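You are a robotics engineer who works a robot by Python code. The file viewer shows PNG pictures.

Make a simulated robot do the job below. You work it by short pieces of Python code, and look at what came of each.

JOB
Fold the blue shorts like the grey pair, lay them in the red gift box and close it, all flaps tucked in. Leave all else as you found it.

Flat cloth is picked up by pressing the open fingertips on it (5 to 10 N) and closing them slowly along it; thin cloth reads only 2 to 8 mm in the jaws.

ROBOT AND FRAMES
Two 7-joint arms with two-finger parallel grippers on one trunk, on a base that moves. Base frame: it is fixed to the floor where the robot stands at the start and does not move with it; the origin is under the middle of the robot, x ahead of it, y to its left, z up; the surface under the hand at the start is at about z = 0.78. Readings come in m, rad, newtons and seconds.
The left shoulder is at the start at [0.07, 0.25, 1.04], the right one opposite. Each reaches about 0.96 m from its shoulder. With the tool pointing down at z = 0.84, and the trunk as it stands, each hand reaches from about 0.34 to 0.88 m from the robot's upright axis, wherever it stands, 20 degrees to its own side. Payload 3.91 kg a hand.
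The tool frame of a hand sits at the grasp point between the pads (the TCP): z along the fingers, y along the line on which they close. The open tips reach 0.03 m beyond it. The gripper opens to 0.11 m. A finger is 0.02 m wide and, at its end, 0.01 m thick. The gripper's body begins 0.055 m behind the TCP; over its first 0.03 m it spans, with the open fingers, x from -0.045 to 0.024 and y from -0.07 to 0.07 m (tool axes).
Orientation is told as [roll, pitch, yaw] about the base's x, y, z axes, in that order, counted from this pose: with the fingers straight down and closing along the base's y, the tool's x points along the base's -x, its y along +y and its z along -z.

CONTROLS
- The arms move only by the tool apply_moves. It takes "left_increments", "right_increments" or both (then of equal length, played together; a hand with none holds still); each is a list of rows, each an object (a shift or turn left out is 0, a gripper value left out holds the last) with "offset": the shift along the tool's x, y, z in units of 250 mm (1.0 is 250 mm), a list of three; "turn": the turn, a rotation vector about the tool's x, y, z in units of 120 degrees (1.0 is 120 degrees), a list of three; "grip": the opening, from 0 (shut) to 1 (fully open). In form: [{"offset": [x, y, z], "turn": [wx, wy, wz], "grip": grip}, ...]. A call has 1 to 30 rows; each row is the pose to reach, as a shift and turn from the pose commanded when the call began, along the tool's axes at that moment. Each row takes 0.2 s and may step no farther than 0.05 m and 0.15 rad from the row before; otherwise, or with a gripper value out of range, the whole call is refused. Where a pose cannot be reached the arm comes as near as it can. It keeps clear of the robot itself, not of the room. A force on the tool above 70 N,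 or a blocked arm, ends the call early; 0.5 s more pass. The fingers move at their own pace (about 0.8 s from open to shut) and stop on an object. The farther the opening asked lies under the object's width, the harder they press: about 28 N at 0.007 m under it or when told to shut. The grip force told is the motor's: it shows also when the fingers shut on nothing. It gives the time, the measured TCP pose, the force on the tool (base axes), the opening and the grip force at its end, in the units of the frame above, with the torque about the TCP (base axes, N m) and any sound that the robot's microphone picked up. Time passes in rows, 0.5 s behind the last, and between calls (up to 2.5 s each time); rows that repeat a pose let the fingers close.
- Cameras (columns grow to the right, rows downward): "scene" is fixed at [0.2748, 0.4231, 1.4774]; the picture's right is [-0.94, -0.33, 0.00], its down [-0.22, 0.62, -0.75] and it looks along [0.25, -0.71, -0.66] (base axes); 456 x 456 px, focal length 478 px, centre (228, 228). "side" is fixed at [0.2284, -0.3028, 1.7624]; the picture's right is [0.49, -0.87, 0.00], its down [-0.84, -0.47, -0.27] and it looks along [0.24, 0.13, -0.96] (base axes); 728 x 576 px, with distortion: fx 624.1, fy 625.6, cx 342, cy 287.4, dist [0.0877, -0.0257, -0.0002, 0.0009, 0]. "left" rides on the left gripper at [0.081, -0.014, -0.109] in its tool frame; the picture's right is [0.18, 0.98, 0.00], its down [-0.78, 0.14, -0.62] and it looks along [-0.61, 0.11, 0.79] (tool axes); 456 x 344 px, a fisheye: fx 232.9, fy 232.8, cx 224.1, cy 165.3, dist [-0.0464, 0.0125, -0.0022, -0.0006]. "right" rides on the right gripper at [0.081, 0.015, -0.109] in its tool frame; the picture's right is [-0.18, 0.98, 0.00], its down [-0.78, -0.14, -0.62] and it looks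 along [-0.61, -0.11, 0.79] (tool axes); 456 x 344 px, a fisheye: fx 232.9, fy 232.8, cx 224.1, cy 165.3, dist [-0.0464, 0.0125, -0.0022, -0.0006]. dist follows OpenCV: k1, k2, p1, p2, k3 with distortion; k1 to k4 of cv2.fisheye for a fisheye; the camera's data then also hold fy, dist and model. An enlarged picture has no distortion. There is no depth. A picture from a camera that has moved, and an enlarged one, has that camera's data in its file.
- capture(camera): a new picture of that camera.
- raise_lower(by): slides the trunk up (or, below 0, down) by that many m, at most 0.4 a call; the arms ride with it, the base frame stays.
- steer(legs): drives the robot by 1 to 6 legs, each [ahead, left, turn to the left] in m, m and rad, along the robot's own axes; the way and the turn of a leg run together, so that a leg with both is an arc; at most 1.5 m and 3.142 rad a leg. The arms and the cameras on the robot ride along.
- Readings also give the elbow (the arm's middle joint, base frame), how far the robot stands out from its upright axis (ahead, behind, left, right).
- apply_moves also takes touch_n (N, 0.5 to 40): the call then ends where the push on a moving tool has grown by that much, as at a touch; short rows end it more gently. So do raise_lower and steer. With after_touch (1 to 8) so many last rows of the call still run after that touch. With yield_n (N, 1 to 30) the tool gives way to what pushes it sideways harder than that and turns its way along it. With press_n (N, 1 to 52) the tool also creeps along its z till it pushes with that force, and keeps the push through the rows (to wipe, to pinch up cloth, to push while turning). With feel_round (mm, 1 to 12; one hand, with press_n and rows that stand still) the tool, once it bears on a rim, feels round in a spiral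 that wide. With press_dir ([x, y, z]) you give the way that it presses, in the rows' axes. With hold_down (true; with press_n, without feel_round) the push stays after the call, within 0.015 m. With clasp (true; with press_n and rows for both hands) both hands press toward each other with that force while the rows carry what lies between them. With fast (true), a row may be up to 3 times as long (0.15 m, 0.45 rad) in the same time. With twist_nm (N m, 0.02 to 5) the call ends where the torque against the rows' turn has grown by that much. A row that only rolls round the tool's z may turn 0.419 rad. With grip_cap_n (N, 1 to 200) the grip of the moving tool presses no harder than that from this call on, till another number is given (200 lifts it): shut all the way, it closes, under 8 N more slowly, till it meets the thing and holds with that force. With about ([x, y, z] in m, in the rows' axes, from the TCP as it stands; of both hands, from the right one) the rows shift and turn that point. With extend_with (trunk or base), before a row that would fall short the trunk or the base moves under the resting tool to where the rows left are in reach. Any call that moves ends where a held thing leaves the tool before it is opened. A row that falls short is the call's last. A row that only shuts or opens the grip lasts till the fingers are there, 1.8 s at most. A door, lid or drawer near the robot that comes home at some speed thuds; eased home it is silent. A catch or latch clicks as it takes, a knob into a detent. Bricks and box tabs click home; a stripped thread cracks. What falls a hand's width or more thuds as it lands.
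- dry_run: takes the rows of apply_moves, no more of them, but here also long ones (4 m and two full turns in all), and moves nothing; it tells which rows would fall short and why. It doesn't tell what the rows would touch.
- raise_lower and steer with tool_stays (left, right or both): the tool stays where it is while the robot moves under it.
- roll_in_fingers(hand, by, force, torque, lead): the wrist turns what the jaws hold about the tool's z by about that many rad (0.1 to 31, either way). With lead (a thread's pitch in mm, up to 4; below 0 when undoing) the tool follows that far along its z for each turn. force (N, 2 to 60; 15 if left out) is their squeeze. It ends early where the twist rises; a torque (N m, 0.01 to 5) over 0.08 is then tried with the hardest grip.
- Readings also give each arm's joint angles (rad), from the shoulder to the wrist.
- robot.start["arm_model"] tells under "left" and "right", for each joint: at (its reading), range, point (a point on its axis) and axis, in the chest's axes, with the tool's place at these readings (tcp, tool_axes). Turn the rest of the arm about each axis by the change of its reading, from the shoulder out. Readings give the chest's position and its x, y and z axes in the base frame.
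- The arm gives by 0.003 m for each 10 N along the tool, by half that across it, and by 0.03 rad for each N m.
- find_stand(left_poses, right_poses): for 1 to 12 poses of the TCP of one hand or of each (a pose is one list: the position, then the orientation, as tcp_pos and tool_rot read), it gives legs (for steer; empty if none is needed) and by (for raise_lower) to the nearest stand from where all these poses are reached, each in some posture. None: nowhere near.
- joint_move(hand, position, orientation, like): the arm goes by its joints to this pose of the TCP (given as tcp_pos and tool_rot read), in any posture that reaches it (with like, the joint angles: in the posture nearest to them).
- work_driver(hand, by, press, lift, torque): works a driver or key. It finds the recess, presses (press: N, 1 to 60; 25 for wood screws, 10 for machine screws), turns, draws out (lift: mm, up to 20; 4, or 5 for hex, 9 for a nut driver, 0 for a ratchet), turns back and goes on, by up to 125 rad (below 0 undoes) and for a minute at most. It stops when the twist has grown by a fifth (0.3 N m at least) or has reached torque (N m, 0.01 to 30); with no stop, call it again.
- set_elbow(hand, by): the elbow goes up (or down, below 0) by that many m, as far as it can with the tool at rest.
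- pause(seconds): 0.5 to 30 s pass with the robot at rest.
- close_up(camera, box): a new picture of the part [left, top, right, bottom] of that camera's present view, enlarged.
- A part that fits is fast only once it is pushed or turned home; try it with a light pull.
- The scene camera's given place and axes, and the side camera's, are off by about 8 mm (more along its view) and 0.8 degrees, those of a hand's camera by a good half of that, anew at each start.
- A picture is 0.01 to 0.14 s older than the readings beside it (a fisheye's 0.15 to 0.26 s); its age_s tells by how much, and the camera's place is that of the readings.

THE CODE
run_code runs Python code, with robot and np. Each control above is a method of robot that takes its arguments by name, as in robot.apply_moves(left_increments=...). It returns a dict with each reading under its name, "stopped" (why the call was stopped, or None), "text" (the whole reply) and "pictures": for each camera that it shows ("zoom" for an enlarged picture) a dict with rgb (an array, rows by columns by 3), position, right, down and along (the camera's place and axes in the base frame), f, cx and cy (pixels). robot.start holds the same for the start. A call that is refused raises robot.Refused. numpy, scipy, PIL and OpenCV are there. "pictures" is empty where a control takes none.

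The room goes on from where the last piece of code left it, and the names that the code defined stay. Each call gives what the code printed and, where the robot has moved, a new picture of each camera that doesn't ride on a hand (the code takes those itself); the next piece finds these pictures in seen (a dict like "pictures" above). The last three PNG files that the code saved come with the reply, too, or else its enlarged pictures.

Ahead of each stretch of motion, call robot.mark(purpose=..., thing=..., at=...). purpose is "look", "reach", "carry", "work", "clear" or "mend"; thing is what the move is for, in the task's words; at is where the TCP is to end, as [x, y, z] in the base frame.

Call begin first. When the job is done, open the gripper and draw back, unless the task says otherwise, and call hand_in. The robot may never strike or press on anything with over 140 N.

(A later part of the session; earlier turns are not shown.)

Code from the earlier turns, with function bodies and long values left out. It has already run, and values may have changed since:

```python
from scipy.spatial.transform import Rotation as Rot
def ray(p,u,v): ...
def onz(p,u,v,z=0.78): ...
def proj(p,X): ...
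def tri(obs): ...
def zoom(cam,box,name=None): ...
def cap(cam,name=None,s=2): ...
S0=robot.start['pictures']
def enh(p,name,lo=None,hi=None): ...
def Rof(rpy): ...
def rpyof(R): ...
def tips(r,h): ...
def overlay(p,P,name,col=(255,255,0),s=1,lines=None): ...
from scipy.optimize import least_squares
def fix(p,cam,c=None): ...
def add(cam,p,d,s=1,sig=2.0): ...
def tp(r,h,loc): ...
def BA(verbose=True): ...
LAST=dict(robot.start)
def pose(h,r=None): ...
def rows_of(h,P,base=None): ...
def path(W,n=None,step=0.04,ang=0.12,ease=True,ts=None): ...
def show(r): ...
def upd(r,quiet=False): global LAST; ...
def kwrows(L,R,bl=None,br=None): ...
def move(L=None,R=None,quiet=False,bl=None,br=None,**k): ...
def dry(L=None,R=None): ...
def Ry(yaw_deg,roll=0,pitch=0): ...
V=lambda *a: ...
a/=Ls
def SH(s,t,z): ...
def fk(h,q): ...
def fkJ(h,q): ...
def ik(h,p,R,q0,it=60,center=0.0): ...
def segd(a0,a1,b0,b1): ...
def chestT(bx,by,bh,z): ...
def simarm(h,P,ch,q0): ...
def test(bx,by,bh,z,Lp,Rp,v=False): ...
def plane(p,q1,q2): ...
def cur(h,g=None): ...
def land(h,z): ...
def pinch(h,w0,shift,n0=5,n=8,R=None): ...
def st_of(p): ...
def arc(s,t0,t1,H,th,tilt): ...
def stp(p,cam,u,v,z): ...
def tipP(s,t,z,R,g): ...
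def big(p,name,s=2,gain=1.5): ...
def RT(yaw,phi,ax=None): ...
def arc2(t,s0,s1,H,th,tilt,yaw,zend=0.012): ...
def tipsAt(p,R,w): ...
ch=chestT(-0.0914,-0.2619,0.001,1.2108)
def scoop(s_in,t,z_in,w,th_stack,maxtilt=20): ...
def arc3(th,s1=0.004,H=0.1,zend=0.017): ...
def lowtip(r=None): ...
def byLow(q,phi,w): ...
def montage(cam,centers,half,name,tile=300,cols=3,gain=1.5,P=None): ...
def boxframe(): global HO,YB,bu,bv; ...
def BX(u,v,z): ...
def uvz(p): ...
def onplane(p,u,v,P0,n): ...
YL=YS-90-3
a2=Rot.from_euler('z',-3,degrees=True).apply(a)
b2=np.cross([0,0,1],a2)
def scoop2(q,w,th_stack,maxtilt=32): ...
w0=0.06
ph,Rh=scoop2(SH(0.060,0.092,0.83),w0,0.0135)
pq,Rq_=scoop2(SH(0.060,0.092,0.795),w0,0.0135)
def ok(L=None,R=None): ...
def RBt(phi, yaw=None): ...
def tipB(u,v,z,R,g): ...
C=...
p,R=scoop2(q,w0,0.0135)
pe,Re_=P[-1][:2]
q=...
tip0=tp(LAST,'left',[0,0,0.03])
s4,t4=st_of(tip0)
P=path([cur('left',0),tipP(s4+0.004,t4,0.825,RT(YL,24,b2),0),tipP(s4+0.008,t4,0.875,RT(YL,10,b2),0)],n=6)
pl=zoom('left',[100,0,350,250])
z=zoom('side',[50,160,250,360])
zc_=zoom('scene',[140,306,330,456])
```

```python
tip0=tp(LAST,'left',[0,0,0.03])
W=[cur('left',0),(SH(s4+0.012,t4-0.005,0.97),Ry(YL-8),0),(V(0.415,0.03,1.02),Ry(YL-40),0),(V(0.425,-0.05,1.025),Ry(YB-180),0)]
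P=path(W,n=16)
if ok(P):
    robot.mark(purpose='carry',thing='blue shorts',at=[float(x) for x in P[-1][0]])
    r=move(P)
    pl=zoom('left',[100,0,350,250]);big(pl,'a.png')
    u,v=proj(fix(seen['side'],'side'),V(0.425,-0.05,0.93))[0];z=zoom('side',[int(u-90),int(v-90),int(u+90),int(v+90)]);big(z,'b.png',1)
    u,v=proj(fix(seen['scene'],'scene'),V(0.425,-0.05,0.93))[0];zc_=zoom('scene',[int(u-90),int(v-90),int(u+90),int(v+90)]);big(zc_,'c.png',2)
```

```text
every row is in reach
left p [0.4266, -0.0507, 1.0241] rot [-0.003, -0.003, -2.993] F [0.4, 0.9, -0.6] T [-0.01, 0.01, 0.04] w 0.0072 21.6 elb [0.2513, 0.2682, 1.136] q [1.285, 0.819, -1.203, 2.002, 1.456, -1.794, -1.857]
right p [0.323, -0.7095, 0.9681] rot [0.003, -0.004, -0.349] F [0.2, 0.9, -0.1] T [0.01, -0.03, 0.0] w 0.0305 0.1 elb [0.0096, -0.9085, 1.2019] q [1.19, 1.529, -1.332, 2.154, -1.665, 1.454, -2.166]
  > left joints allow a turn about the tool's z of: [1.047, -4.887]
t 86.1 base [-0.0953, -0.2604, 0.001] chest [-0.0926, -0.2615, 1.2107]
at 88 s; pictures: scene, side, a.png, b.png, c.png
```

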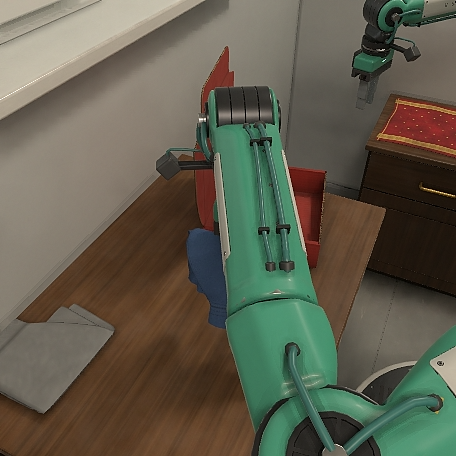

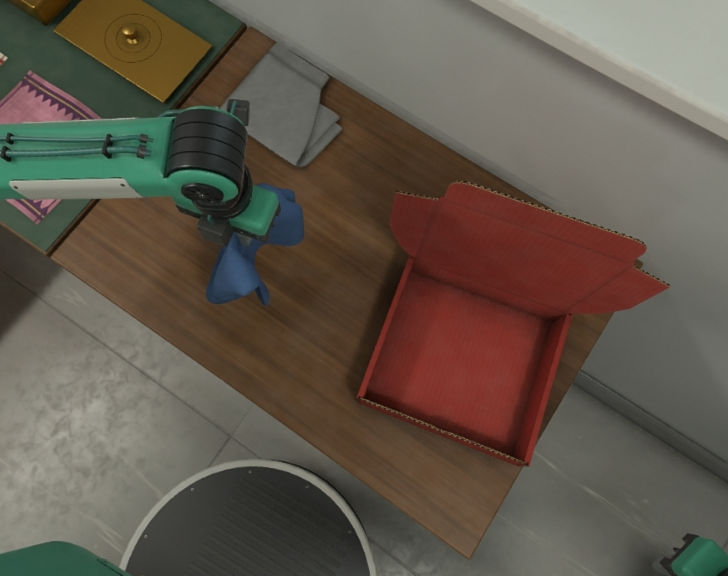

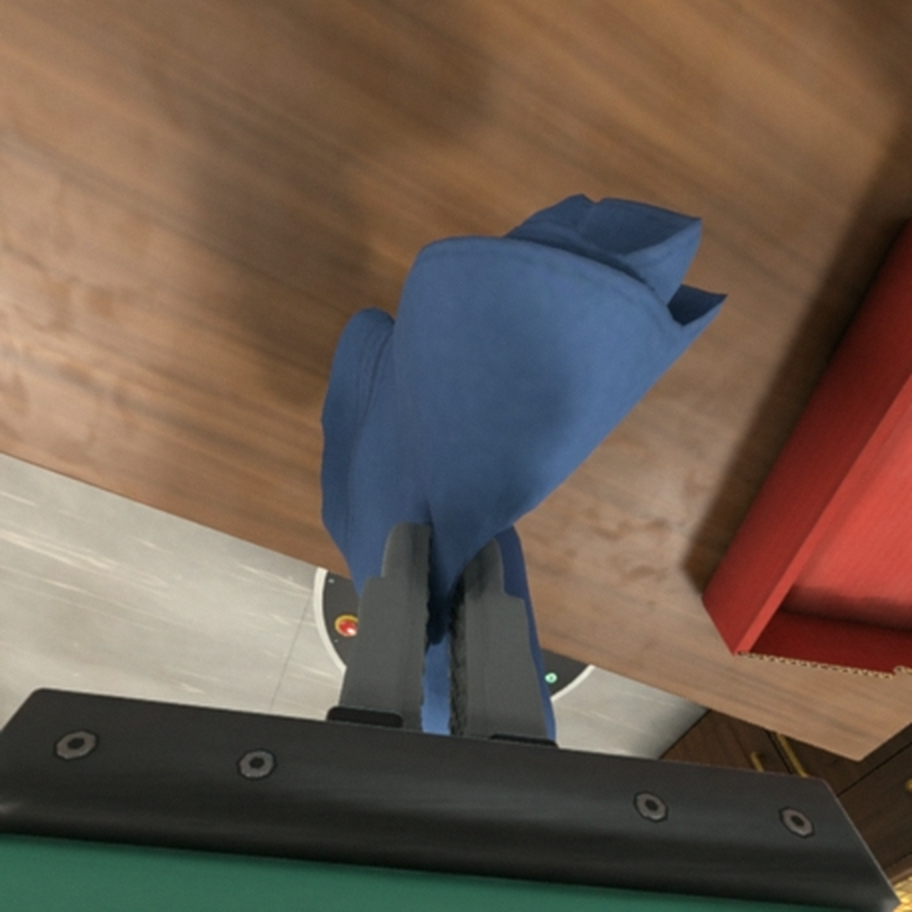

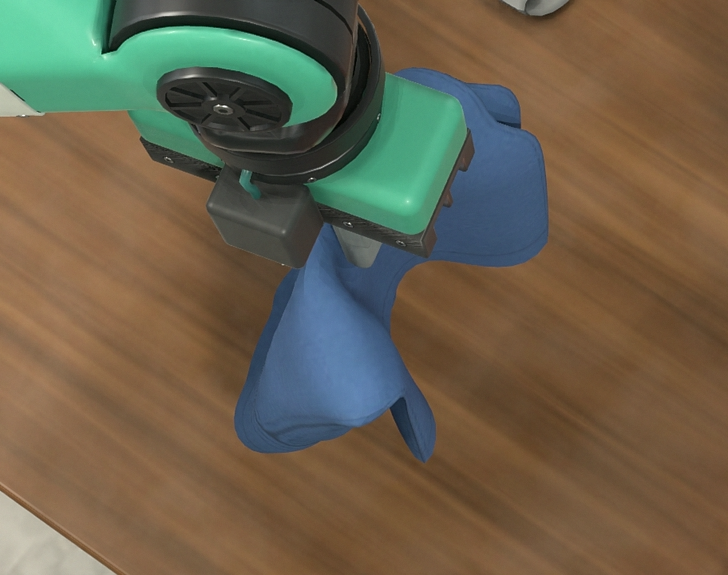

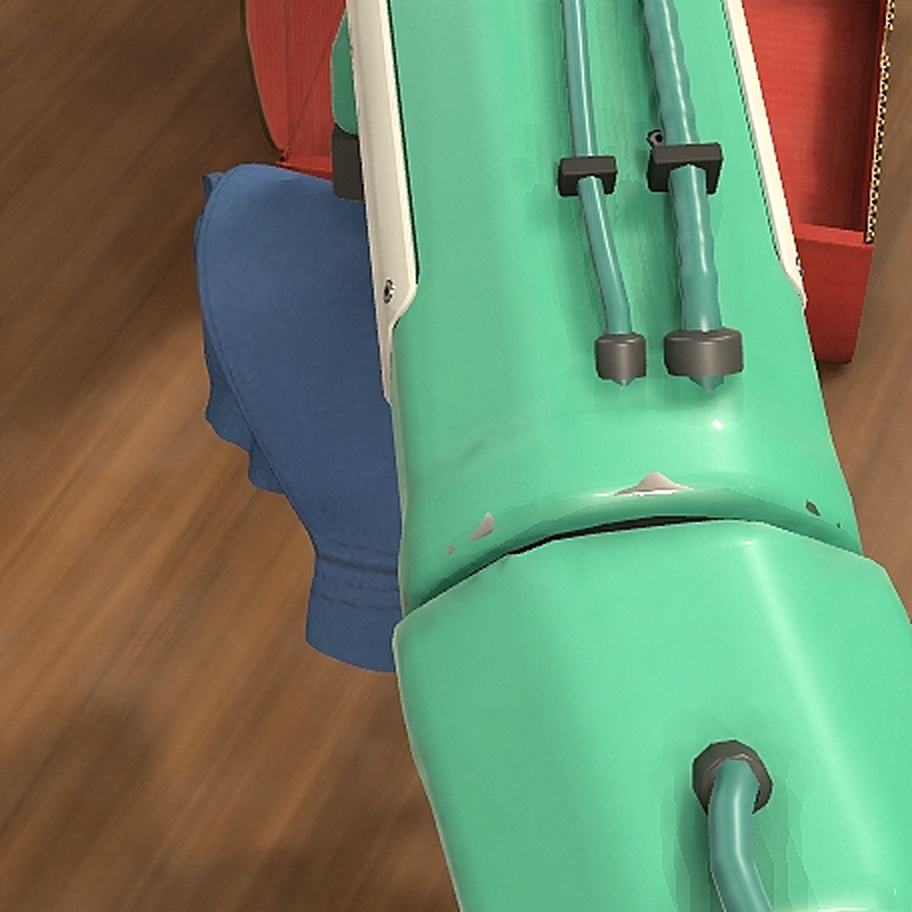

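```python
X,e=tri([(fix(seen['scene'],'scene'),167,164),(fix(seen['side'],'side'),238,109)]);p_,R_=pose('left');print('cam cube in tool',R_.T@(X-p_),e)
HU,HZ=0.0025,0.846;CV=0.117;RL=0.2275
def lidF(al):
    al=np.radians(al);er=bu*np.cos(al)+V(0,0,np.sin(al));en=bu*np.sin(al)-V(0,0,np.cos(al));return er,en
def forkSide(h,g,w,al=90,d=0.033,rtip=0.197,dv=0,du=0):
    sg=1 if h=='left' else -1;er,en=lidF(al);g_=np.radians(g)
    fd=sg*bv*np.cos(g_)+en*np.sin(g_)
    tip=BX(HU+du,sg*CV+dv,HZ)+er*rtip+fd*d
    x=fd*sg;z=-er;R=np.stack([x,np.cross(z,x),z],1)
    return (tip-z*0.03,R,w)
def forkTuck(be,w,v=0,al=90,d=0.025,cam=1):
    er,en=lidF(al);b_=np.radians(be);fd=er*np.cos(b_)+en*np.sin(b_)
    tip=BX(HU,v,HZ)+er*RL+fd*d;z=-fd;x=cam*bv;R=np.stack([x,np.cross(z,x),z],1)
    return (tip-z*0.03,R,w)
def dense(W): 
    out=[]
    for i in range(len(W)-1): out+=path([W[i],W[i+1]],step=0.08,ang=0.3,ease=False,n=4)
    return out
C=[tipB(0.125,0.09,1.0,RBt(0),0),tipB(0.125,0.085,0.92,RBt(5),0),tipB(0.125,0.02,0.86,RBt(18),0),tipB(0.125,-0.04,0.805,RBt(25),0),tipB(0.125,-0.09,0.85,RBt(20),0)]
AL=[forkSide('left',g,0) for g in(0,45,90,130)];AR=[forkSide('right',g,0) for g in(0,45,90,130)]
BT=[forkTuck(be,0) for be in(0,45,90,135)]
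for st_ in[(-0.08,-0.46,0.14,1.21),(-0.09,-0.42,0.0,1.21),(-0.09,-0.42,0.0,1.3),(-0.03,-0.44,0.1,1.25)]:
    c=chestT(*st_);print(st_)
    def here(h):
        p,R=pose(h);return (c[1]@(p-ch[0])+c[0],c[1]@R,0)
    l=simarm('left',dense([here('left')]+C+AL+[AL[2]]+BT),c,LAST['left_joint angles']);r_=simarm('right',dense([here('right')]+AR),c,LAST['right_joint angles'])
    print(' L err',[round(float(x[1]),3) for x in l[3::4]]);print(' R err',[round(float(x[1]),3) for x in r_[3::4]])
    print(' Lq place',l[15][0].round(2),l[15][2][1].round(2),'A',l[35][0].round(2),'B',l[-1][0].round(2),l[-1][2][1].round(2));print(' Rq',r_[3][0].round(2),r_[-1][0].round(2))
```

```text
cam cube in tool [ 0.0885 -0.016  -0.1261] [0.0007383607404780749, 0.0007383607404780534]
(-0.08, -0.46, 0.14, 1.21)
 L err [0.0, 0.0, 0.0, 0.0, 0.0, 0.0, 0.0, 0.0, 0.0, 0.0, 0.0, 0.0, 0.0, 0.0]
 R err [0.0, 0.0, 0.0, 0.0]
 Lq place [ 1.2  -0.06 -1.63  1.23  1.13 -1.84 -1.82] [ 0.32 -0.19  1.07] A [ 1.28  0.31 -0.99  1.46  1.22 -2.01  1.69] B [ 1.31  0.17 -2.09  1.51 -0.99 -1.9   0.46] [ 0.32 -0.1   1.1 ]
 Rq [ 1.47  0.51 -1.27  1.42 -1.7   1.8  -0.69] [ 1.41  0.42 -1.19  1.48 -1.75  1.87  1.7 ]
(-0.09, -0.42, 0.0, 1.21)
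 L err [0.0, 0.0, 0.0, 0.0, 0.0, 0.0, 0.0, 0.0, 0.0, 0.0, 0.0, 0.0, 0.0, 0.0]
 R err [0.0, 0.0, 0.0, 0.0]
 Lq place [ 1.2   0.01 -1.6   1.24  1.15 -1.86 -1.75] [ 0.35 -0.18  1.06] A [ 1.27  0.43 -0.98  1.54  1.26 -2.01  1.8 ] B [ 1.35  0.21 -2.14  1.54 -0.92 -2.01  0.43] [ 0.36 -0.1   1.11]
 Rq [ 1.49  0.36 -1.29  1.26 -1.72  1.79 -0.83] [ 1.41  0.28 -1.18  1.35 -1.8   1.87  1.56]
(-0.09, -0.42, 0.0, 1.3)
 L err [0.0, 0.0, 0.0, 0.0, 0.0, 0.0, 0.0, 0.0, 0.0, 0.0, 0.0, 0.0, 0.0, 0.0]
 R err [0.0, 0.0, 0.0, 0.0]
 Lq place [ 1.07 -0.04 -1.63  1.07  1.04 -1.73 -1.82] [ 0.33 -0.2   1.11] A [ 1.03  0.37 -0.84  1.54  1.   -2.01  1.7 ] B [ 1.12  0.18 -2.06  1.32 -1.06 -1.96  0.51] [ 0.33 -0.11  1.12]
 Rq [ 1.36  0.36 -1.32  1.27 -1.8   1.68 -0.84] [ 1.25  0.28 -1.16  1.35 -1.95  1.8   1.52]
(-0.03, -0.44, 0.1, 1.25)
 L err [0.0, 0.0, 0.0, 0.0, 0.0, 0.0, 0.0, 0.0, 0.0, 0.0, 0.0, 0.0, 0.0, 0.0]
 R err [0.0, 0.0, 0.0, 0.0]
 Lq place [ 1.11 -0.02 -1.66  1.34  1.09 -1.84 -1.69] [ 0.37 -0.18  1.07] A [ 1.16  0.4  -0.98  1.69  1.22 -2.01  1.84] B [ 1.21  0.18 -2.1   1.57 -1.09 -2.01  0.37] [ 0.37 -0.09  1.1 ]
 Rq [ 1.39  0.56 -1.29  1.6  -1.71  1.76 -0.6 ] [ 1.32  0.46 -1.19  1.66 -1.78  1.85  1.79]
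at 88 s; pictures: none, as the robot has not moved
```

```python
robot.mark(purpose='carry',thing='blue shorts',at=[0.413,-0.189,1.024])
r=upd(robot.steer(legs=[[0.0,-0.19,0.1]],tool_stays='right'))
def around(cam,X,half,name=None,s=1,gain=1.4):
    u,v=proj(fix(S0[cam],cam),X)[0];W_,H_=(728,576) if cam=='side' else (456,456)
    u=min(max(int(u),half),W_-half);v=min(max(int(v),half),H_-half)
    p=zoom(cam,[u-half,v-half,u+half,v+half])
    if name: big(p,name,s,gain)
    return p
z=around('side',pose('left')[0]-V(0,0,0.1),100,'b.png');zc_=around('scene',pose('left')[0]-V(0,0,0.1),100,'c.png',2)
pr=zoom('right',[230,40,456,266]);big(pr,'a.png',2,1.2)
```

```text
left p [0.4111, -0.1872, 1.0248] rot [-0.001, -0.003, -2.891] F [-0.7, -0.5, -0.6] T [0.0, 0.03, 0.03] w 0.0072 21.8 elb [0.2069, 0.115, 1.1385] q [1.285, 0.82, -1.201, 2.004, 1.457, -1.794, -1.857]
right p [0.3245, -0.7078, 0.9694] rot [0.001, -0.004, -0.345] F [-0.4, -0.5, 0.0] T [-0.01, 0.02, 0.0] w 0.0305 0.1 elb [0.1779, -1.053, 1.1598] q [1.168, 1.258, -1.307, 2.407, -1.749, 1.576, -1.562]
t 92.2 base [-0.0865, -0.4514, 0.106] chest [-0.0814, -0.4495, 1.2103]
at 92 s; pictures: scene, side, b.png, c.png, a.png
```

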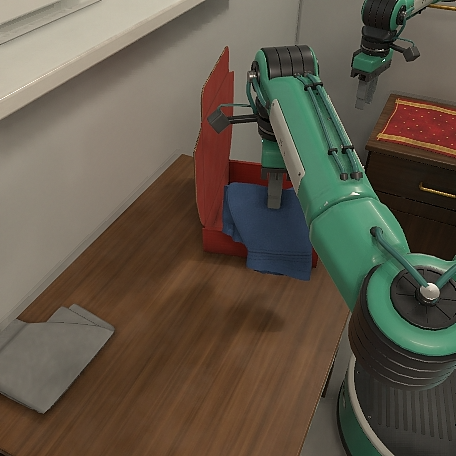

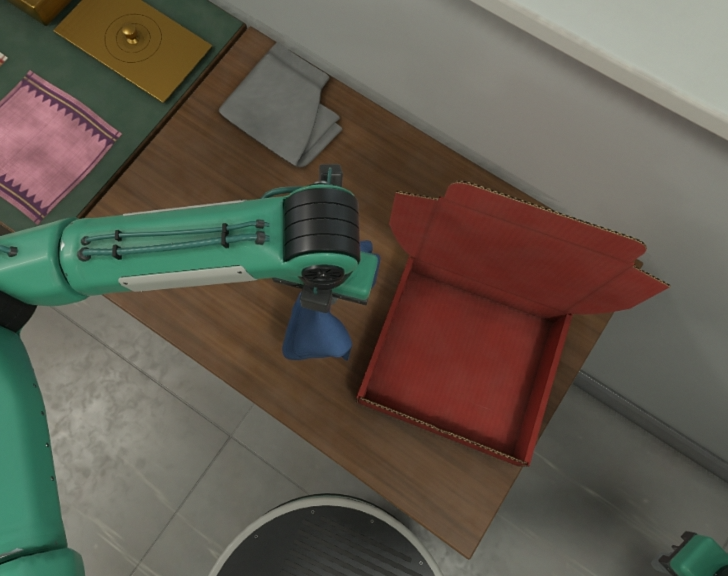

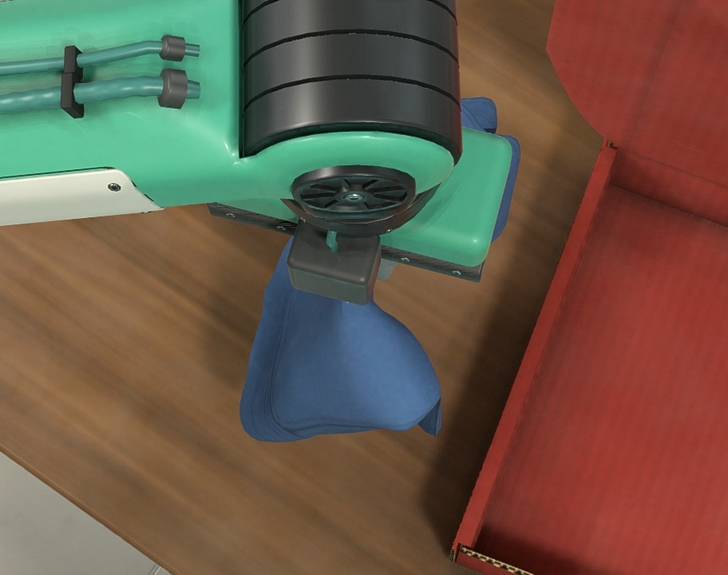

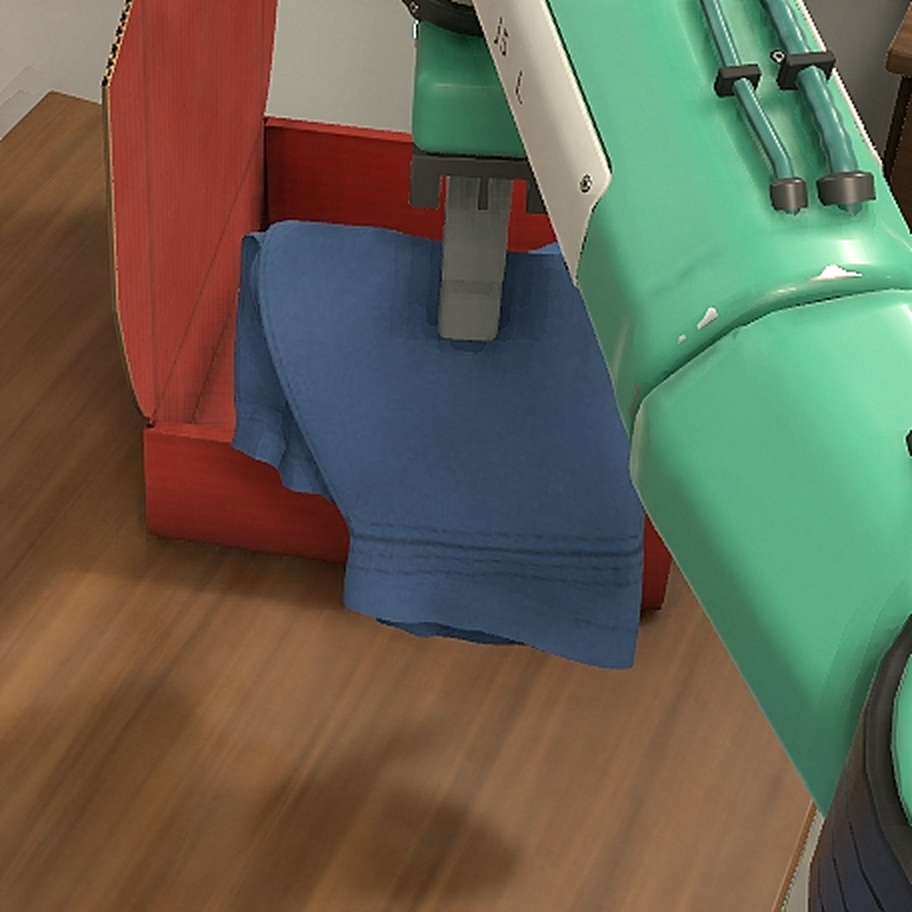

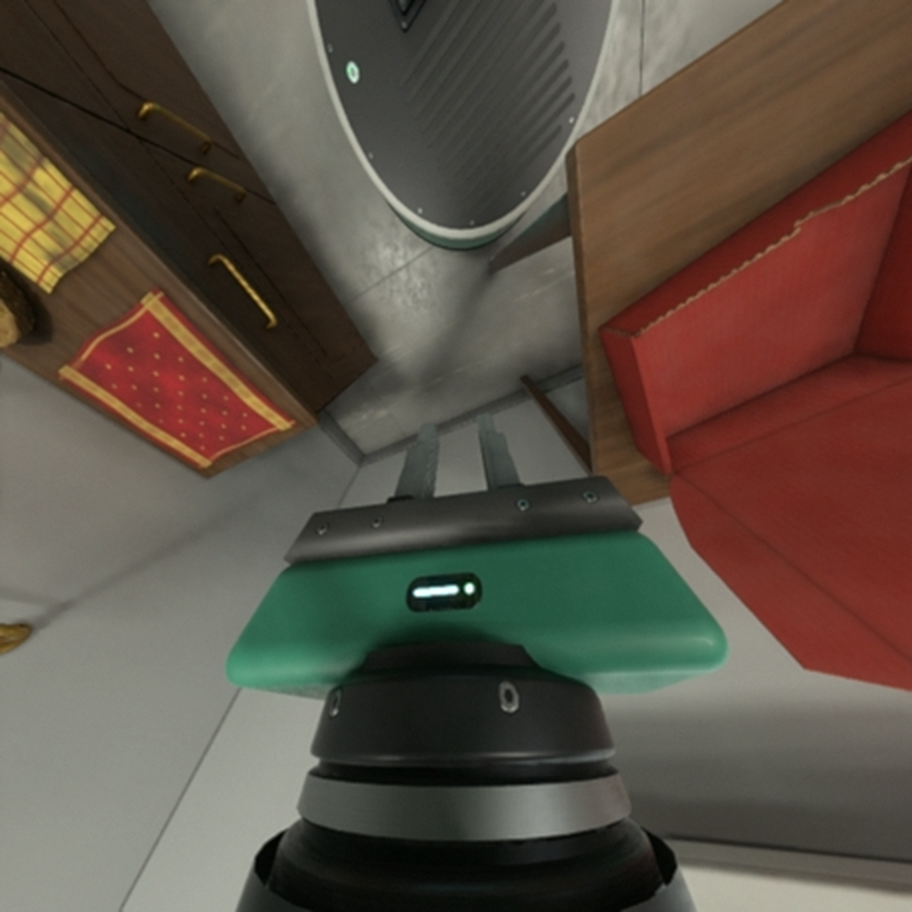

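```python
pf=fix(zc_,'scene');T0=tp(LAST,'left',[0,0,0.03]);print('tip',uvz(T0))
for k,q in[('waistHip',(345,605)),('waistSpine',(633,668)),('hemOut',(232,445)),('foldHip',(245,235)),('tip',(470,340))]: print(k,uvz(onplane(pf,q[0]/2,q[1]/2,T0+bv*0.01,bv)))
zf=fix(z,'side')
print('waistSpine',uvz(tri([(pf,633/2,668/2),(zf,254,440)])[0]),'hemOut',uvz(tri([(pf,232/2,445/2),(zf,492,99)])[0]))
for k,q,zz in[('foldSpine',(440,395),0.97),('legIn',(437,436),0.92),('foldHip',(518,145),0.97)]: print(k,uvz(onz(zf,*q,zz)))
```

```text
tip [0.1444 0.211  0.9948]
waistHip [0.1051 0.221  0.8476]
waistSpine [0.2217 0.221  0.8357]
hemOut [0.0592 0.221  0.9252]
foldHip [0.0646 0.221  1.0247]
tip [0.1465 0.221  0.9906]
waistSpine [0.2213 0.2421 0.8577] hemOut [0.0385 0.1906 0.9043]
foldSpine [0.1878 0.1565 0.97  ]
legIn [0.1971 0.1534 0.92  ]
foldHip [0.0638 0.1646 0.97  ]
at 92 s; pictures: none, as the robot has not moved
```

```python
ch=chestT(-0.0814,-0.4495,0.106,1.2103)
def RP(phi,lean=4): return Rot.from_rotvec(np.radians(lean)*(-bv)).as_matrix()@RBt(phi)
print(RP(0)[:,2]@bu)
W=[cur('left',0),tipB(0.134,0.175,0.958,RP(24),0),tipB(0.127,0.12,0.917,RP(37),0),tipB(0.125,0.06,0.877,RP(39),0)]
P=path(W,n=11)
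rest=[tipB(0.124,0.0,0.837,RP(35),0),tipB(0.124,-0.05,0.808,RP(28),0)]
cc=[uvz(p+R@V(0.0885,-0.016,-0.126)) for p,R,g in P+rest];print(np.round(cc,3)[::2])
if ok(P+rest):
    robot.mark(purpose='carry',thing='blue shorts',at=[float(x) for x in rest[-1][0]])
    r=move(P)
    z=around('side',BX(0.12,0.06,0.85),110,'b.png');zc_=around('scene',BX(0.12,0.08,0.85),90,'c.png',2)
    pl=zoom('left',[60,0,390,300]);big(pl,'a.png')
```

```text
-0.0697564737441253
[[ 0.058  0.229  1.15 ]
 [ 0.057  0.195  1.143]
 [ 0.056  0.14   1.12 ]
 [ 0.05   0.067  1.076]
 [ 0.046  0.008  1.036]
 [ 0.046 -0.026  1.014]
 [ 0.046 -0.109  0.959]]
every row is in reach
left p [0.4516, -0.3531, 0.8991] rot [-0.683, 0.074, -2.997] F [0.1, -0.1, 0.7] T [-0.05, -0.03, -0.01] w 0.0072 21.9 elb [0.3577, -0.1519, 1.2087] q [1.574, 0.049, -2.014, 1.496, 1.491, -1.803, -1.621]
right p [0.3249, -0.7097, 0.9683] rot [0.002, -0.004, -0.345] F [0.0, -0.2, -0.4] T [-0.02, -0.05, 0.01] w 0.0305 0.0 elb [0.1803, -1.049, 1.1608] q [1.162, 1.257, -1.311, 2.407, -1.758, 1.573, -1.56]
  > left joints allow a turn about the tool's z of: [1.222, -4.538]
t 95.1 base [-0.0865, -0.4513, 0.106] chest [-0.0807, -0.4517, 1.2148]
at 96 s; pictures: scene, side, b.png, c.png, a.png
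```

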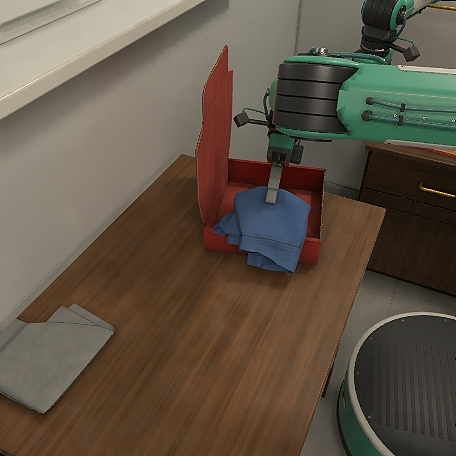

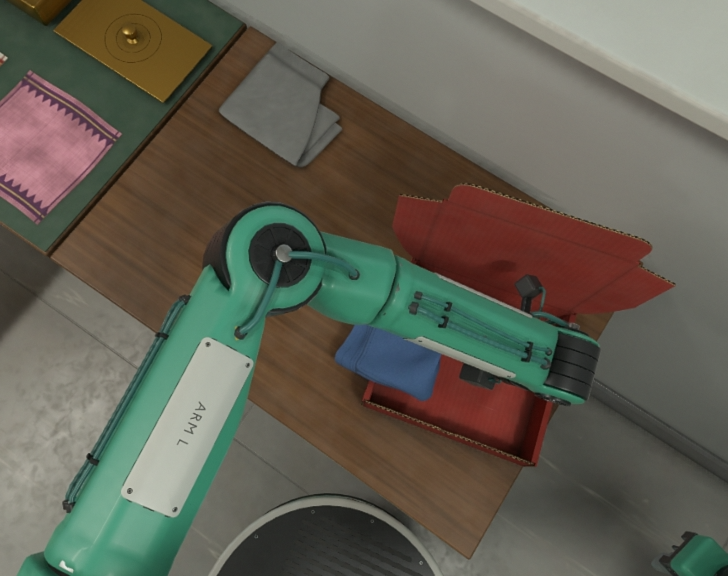

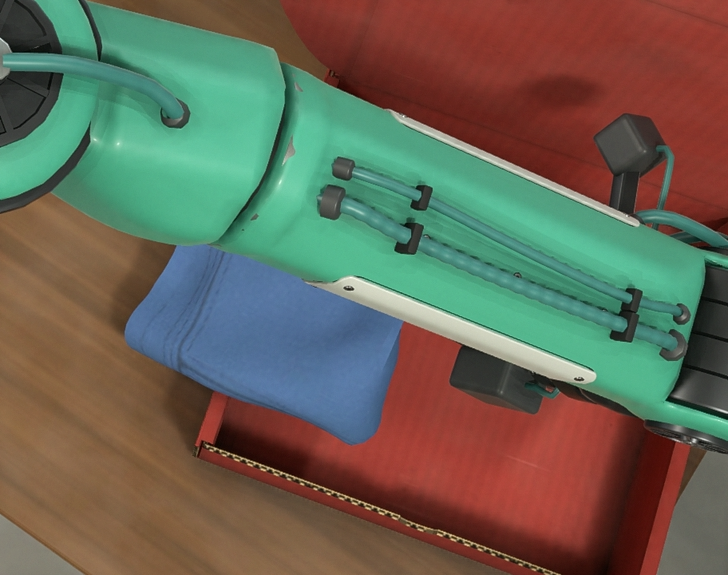

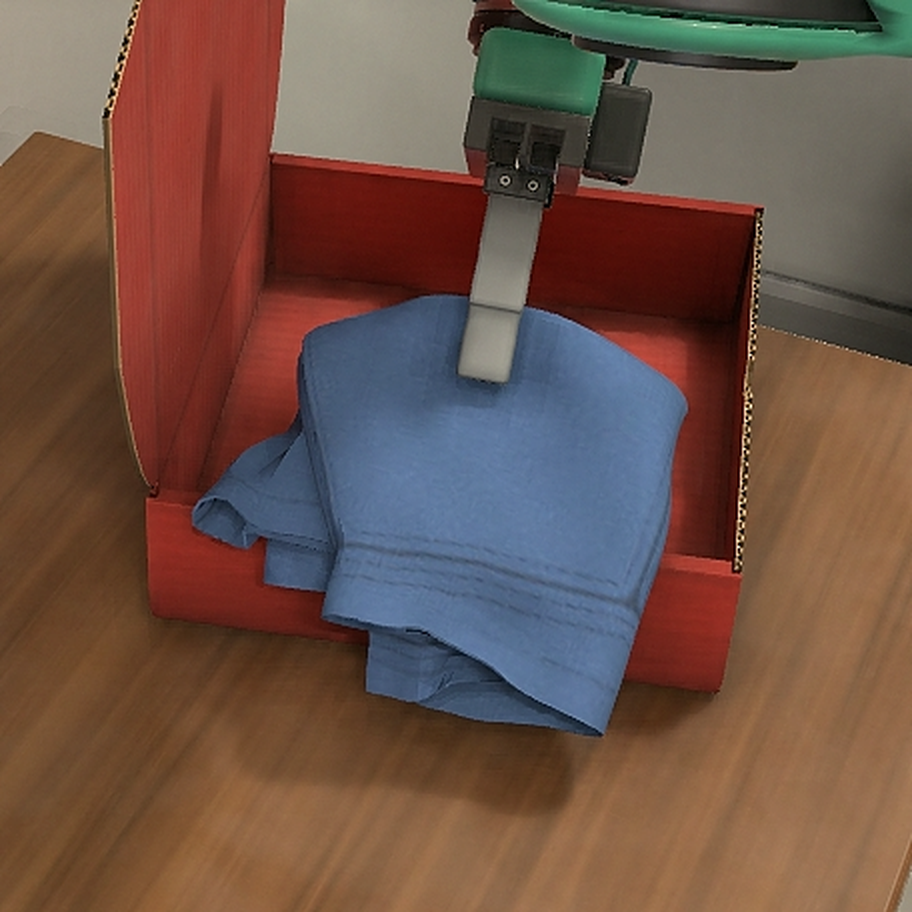

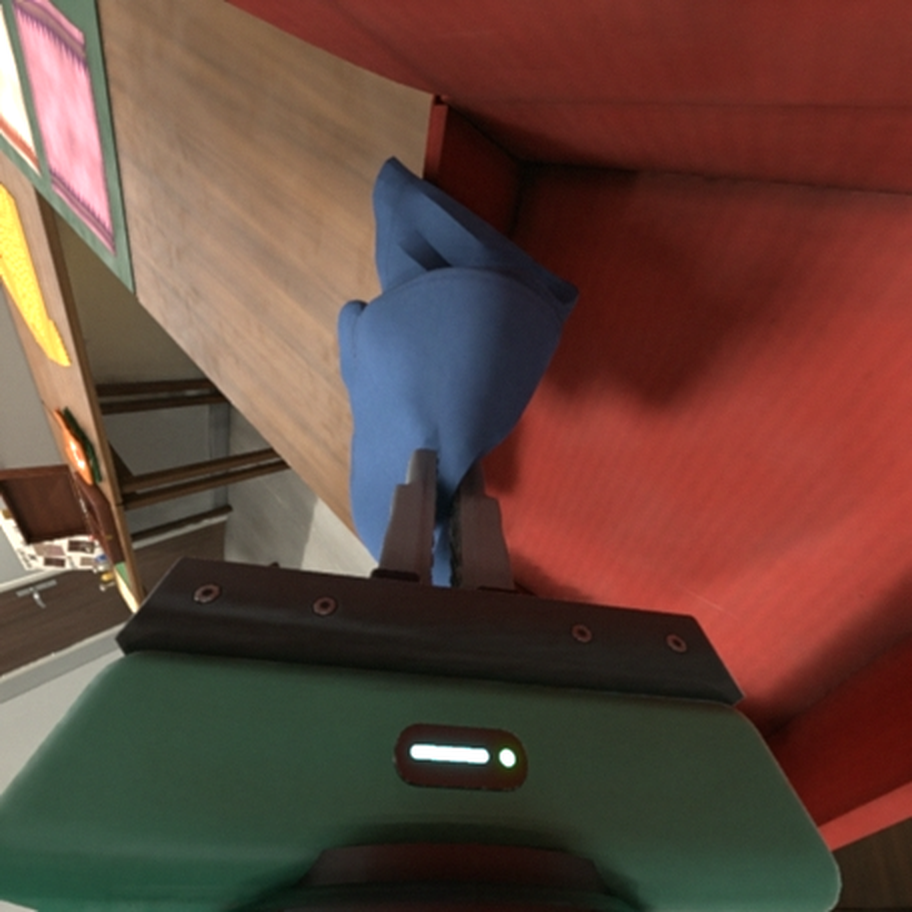

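```python
pf=fix(zc_,'scene');lf=fix(pl,'left');zf=fix(z,'side')
print('foldHip',uvz(tri([(pf,303/2,345/2),(lf,577/2,295/2)])[0]),'foldSpine',uvz(tri([(pf,686/2,405/2),(zf,360,443)])[0]),'hemOut',uvz(tri([(pf,193/2,520/2),(lf,392/2,157/2)])[0]))
print('waistSpine',uvz(tri([(pf,603/2,737/2),(zf,128,340)])[0]))
def locate(name='a.png'):
    sd_=fix(S0['side'],'side');C=[BX(0,0.129,0.844),BX(0,-0.129,0.844),BX(0.235,0.129,0.844),BX(0.235,-0.129,0.844)]
    return montage('side',proj(sd_,C),18,name,cols=2,tile=400,P=C)
m=locate()
```

```text
foldHip [0.0513 0.0361 0.864 ] foldSpine [0.2059 0.0365 0.8579] hemOut [0.0248 0.1393 0.8506]
waistSpine [0.1904 0.1792 0.8053]
at 96 s; pictures: a.png
```

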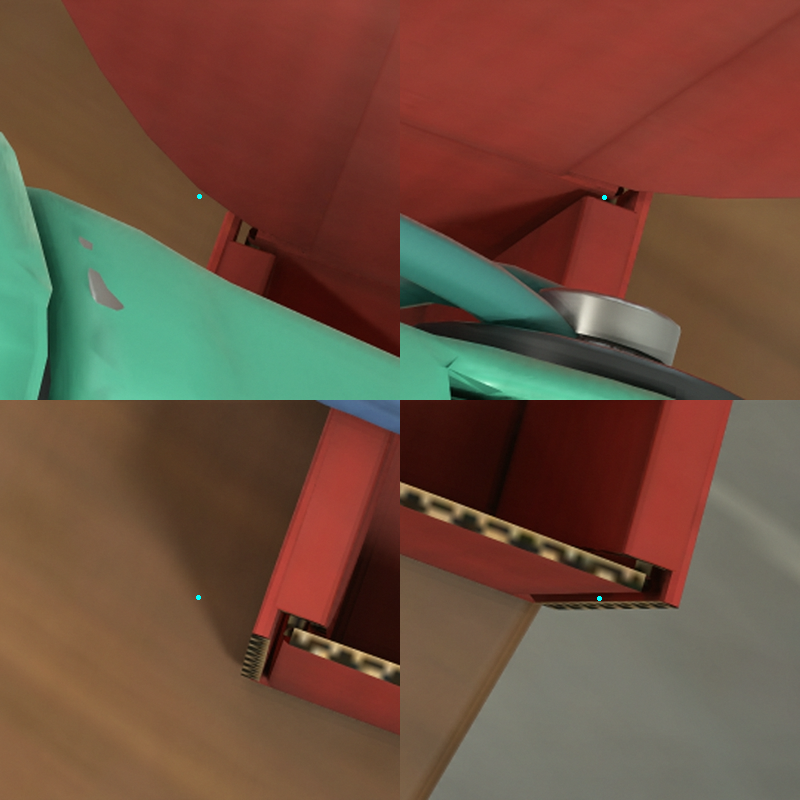

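```python
LOC={'BL':(0,0.129),'BR':(0,-0.129),'FL':(0.235,0.1296),'FR':(0.235,-0.1296)}
def refit(obs):
    """obs: {corner:(camdict fixed,u,v)} at wall-top height"""
    global HO,bu,bv,YB
    Q=np.array([onz(p,u,v,0.844)[:2] for p,u,v in obs.values()]);Lc=np.array([[-LOC[k][0],LOC[k][1]] for k in obs])
    def res(x):
        c,s=np.cos(x[2]),np.sin(x[2]);return (Lc@np.array([[c,s],[-s,c]])+x[:2]-Q).ravel()
    s=least_squares(res,[HO[0],HO[1],np.radians(YB)]);y=s.x[2]
    HO=V(s.x[0],s.x[1],0);YB=np.degrees(y);bu=-V(np.cos(y),np.sin(y),0);bv=V(-np.sin(y),np.cos(y),0)
    print('box',HO,YB,'res',np.abs(s.fun).max())
HO0,YB0=HO.copy(),YB;print(HO0,YB0)
refit({k:(fix(m[i],'side'),*q) for i,(k,q) in enumerate([('BL',(228,212)),('BR',(651,190)),('FL',(253,634)),('FR',(680,607))])})
print(uvz(tp(LAST,'left',[0,0,0.03])))
W=[cur('left',0),tipB(0.125,0.02,0.872,RP(38),0),tipB(0.125,-0.025,0.848,RP(33),0),tipB(0.125,-0.052,0.81,RP(27),0)]
P=path(W,n=11)
if ok(P):
    robot.mark(purpose='carry',thing='blue shorts',at=[float(x) for x in P[-1][0]])
    r=move(P)
    z=around('side',BX(0.12,0.0,0.85),125,'b.png');zc_=around('scene',BX(0.12,0.0,0.83),80,'c.png',2)
    pl=zoom('left',[60,0,390,300]);big(pl,'a.png')
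```

```text
[ 0.5838 -0.3756  0.    ] 8.13069360866764
box [ 0.5854 -0.3808  0.    ] 9.128147672230329 res 0.0007258996994833344
[0.1257 0.0674 0.8759]
every row is in reach
left p [0.4715, -0.4662, 0.8368] rot [-0.472, 0.064, -2.983] F [0.2, -0.5, -0.3] T [0.05, -0.02, -0.03] w 0.0072 21.1 elb [0.3517, -0.2303, 1.1511] q [1.445, -0.147, -1.972, 1.21, 1.466, -1.63, -1.669]
right p [0.3248, -0.7098, 0.9684] rot [0.002, -0.002, -0.345] F [0.7, 0.0, 0.0] T [-0.01, 0.02, 0.01] w 0.0305 0.1 elb [0.1799, -1.0512, 1.1621] q [1.169, 1.257, -1.306, 2.409, -1.745, 1.58, -1.559]
  > left joints allow a turn about the tool's z of: [1.222, -4.712]
t 98.4 base [-0.0865, -0.4513, 0.106] chest [-0.0802, -0.4522, 1.2105]
at 98 s; pictures: scene, side, b.png, c.png, a.png
```

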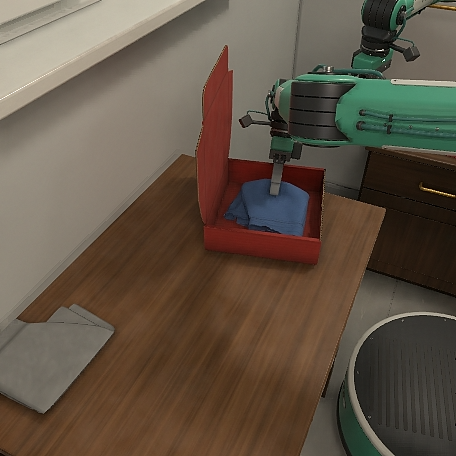

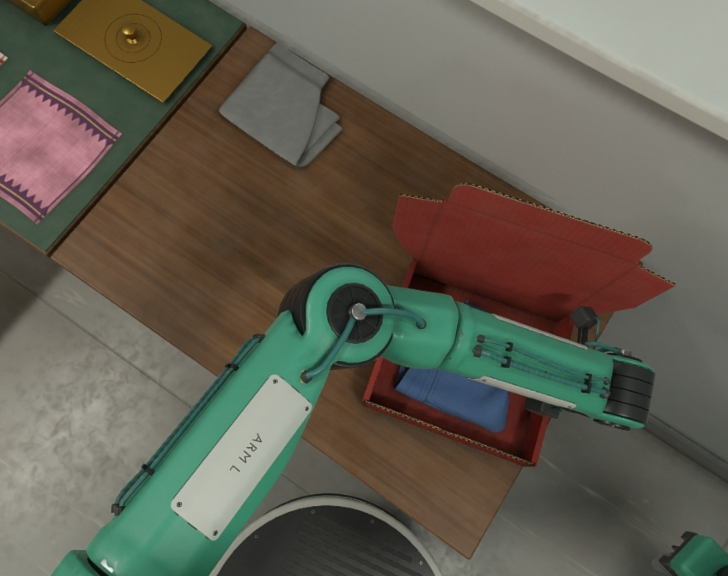

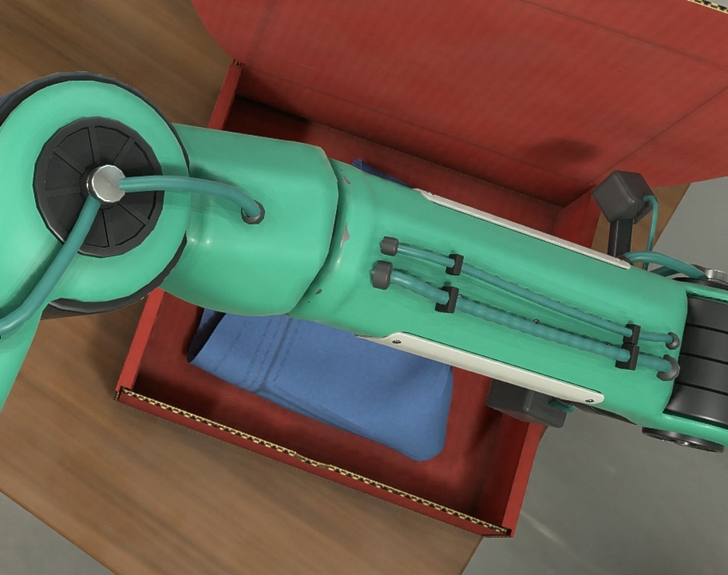

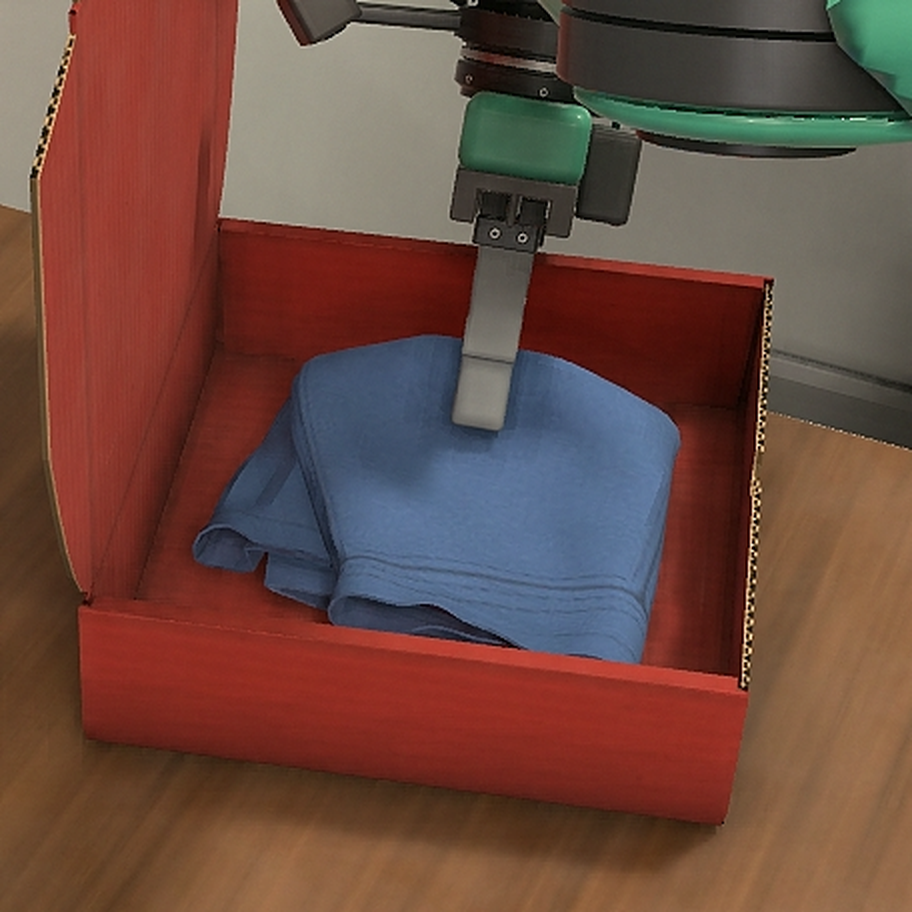

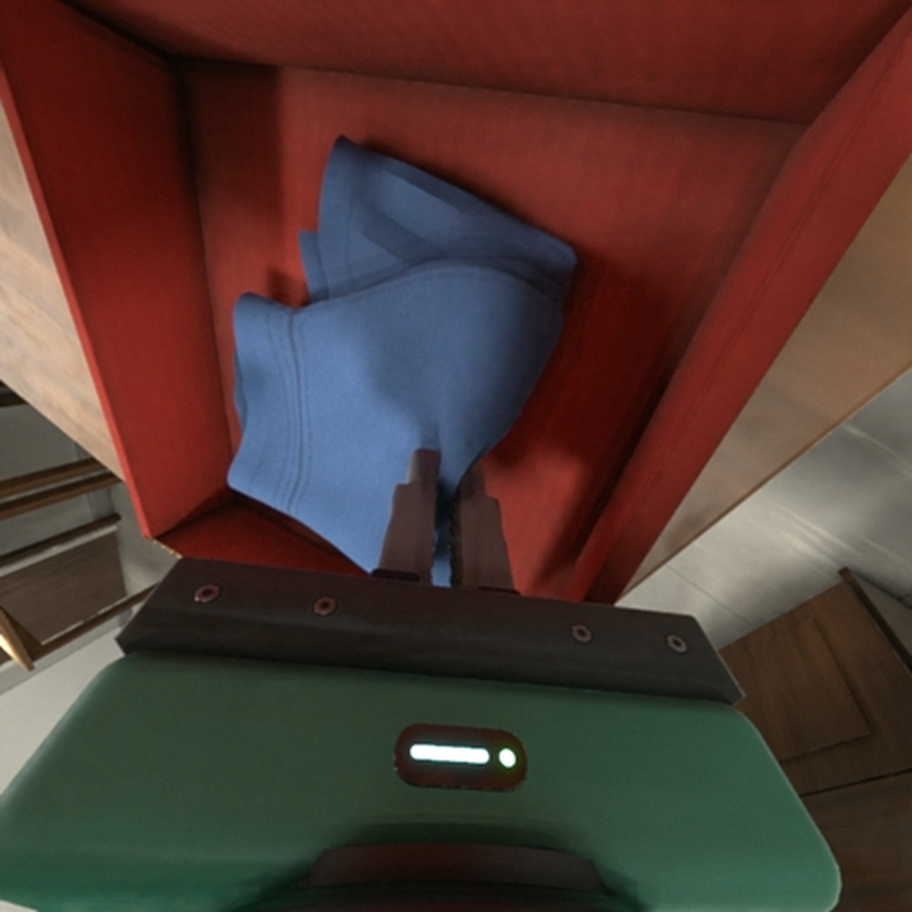

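```python
pl2=zoom('left',[140,60,280,200]);big(pl2,'a.png',2,1.6)
zc2=zoom('scene',[215,175,285,245]);big(zc2,'b.png',2,1.7)
pf=fix(zc_,'scene');lf=fix(pl,'left');zf=fix(z,'side')
for k,q1,q2 in[('hemA',(193,552),(340,136)),('hemB',(265,588),(300,232)),('waistHip',(329,612),(243,295)),('foldHip',(303,368),(572,255))]: print(k,uvz(tri([(pf,q1[0]/2,q1[1]/2),(lf,q2[0]/2,q2[1]/2)])[0]))
print('foldSpine',uvz(tri([(pf,680/2,435/2),(zf,425,460)])[0]),'waistSpine',uvz(tri([(lf,229/2,485/2),(zf,190,363)])[0]))
```

```text
hemA [0.0226 0.0281 0.7909]
hemB [0.0549 0.0464 0.7929]
waistHip [0.0837 0.0694 0.8052]
foldHip [ 0.0463 -0.0749  0.811 ]
foldSpine [ 0.204  -0.0753  0.7979] waistSpine [0.1976 0.09   0.8107]
at 98 s; pictures: a.png, b.png
```

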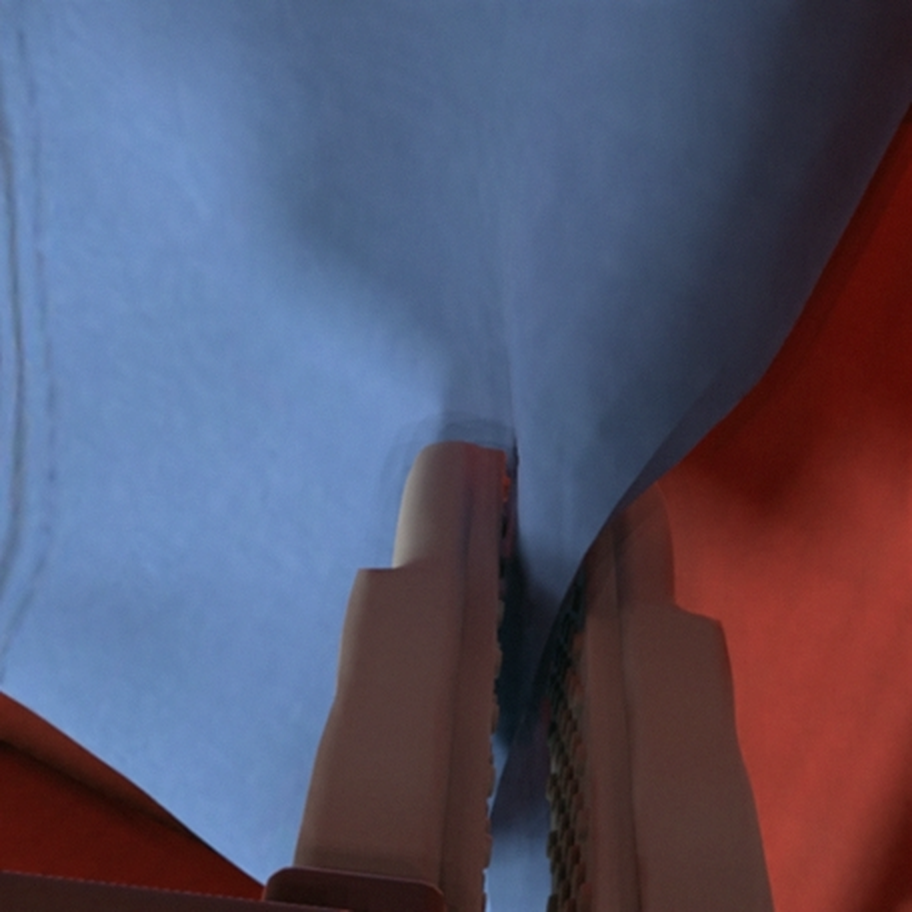

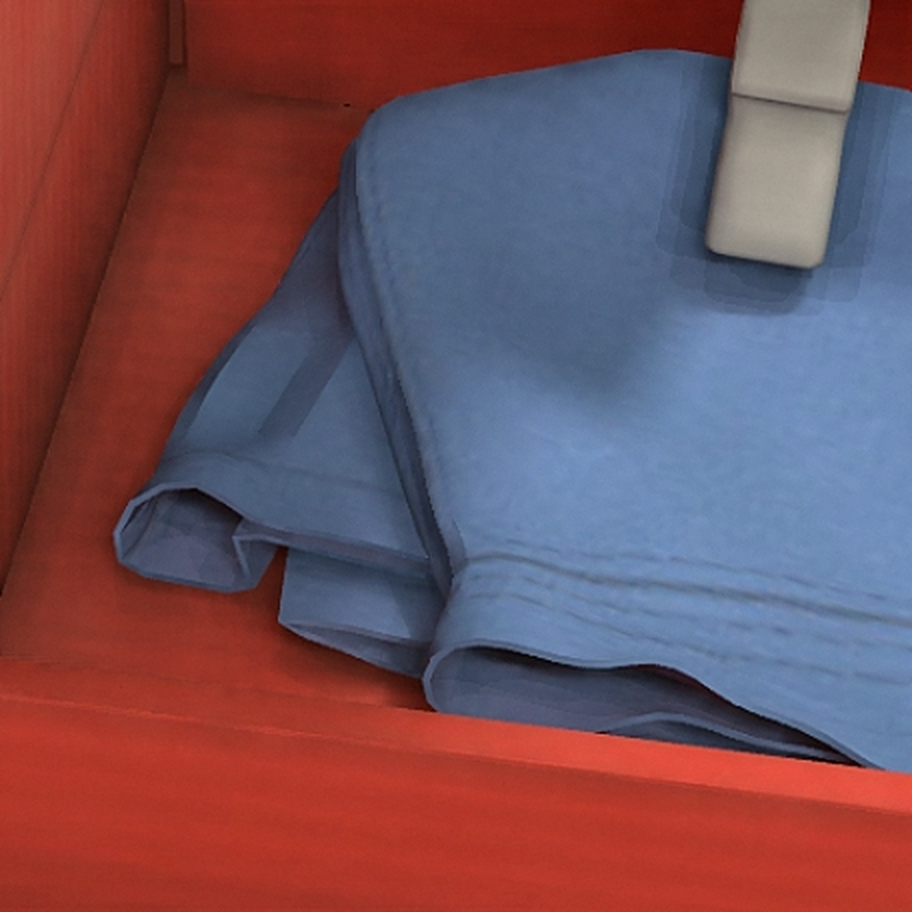

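```python
def byOuter(u,v,z,phi,w,lean=4):
    R=RP(phi,lean);y=R[:,1]*np.sign(R[:,1]@bv)
    return (BX(u,v,z)+y*w/2-R[:,2]*0.03,R,w)
P=path([cur('left',0),tipB(0.125,-0.058,0.796,RP(26,3),0)],n=3)
P+=[byOuter(0.125,-0.062,0.7945,26,0.02,3),byOuter(0.125,-0.066,0.794,24,0.038,3),byOuter(0.125,-0.076,0.794,18,0.056,3),byOuter(0.125,-0.088,0.795,11,0.07,3),byOuter(0.125,-0.094,0.797,7,0.078,3)]
robot.mark(purpose='clear',thing='blue shorts',at=[float(x) for x in P[-1][0]])
r=move(P)
z=around('side',BX(0.12,0.0,0.85),125,'b.png');zc_=around('scene',BX(0.12,0.0,0.82),65,'c.png',2,1.6)
pl=zoom('left',[60,0,390,300]);big(pl,'a.png')
```

```text
left p [0.4693, -0.4579, 0.8326] rot [-0.126, 0.05, -2.98] F [0.3, 0.3, -0.1] T [0.02, 0.01, 0.01] w 0.0779 0.1 elb [0.3509, -0.1487, 1.1424] q [1.415, 0.059, -1.869, 1.429, 1.386, -1.365, -1.649]
right p [0.3247, -0.7095, 0.9686] rot [0.002, -0.004, -0.345] F [0.7, 0.2, 0.3] T [-0.03, 0.0, 0.03] w 0.0305 0.1 elb [0.1791, -1.0511, 1.1607] q [1.169, 1.257, -1.306, 2.409, -1.747, 1.578, -1.56]
  > left joints allow a turn about the tool's z of: [1.222, -5.236]
t 100.2 base [-0.0865, -0.4513, 0.106] chest [-0.0801, -0.4517, 1.2096]
at 100 s; pictures: scene, side, b.png, c.png, a.png
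```

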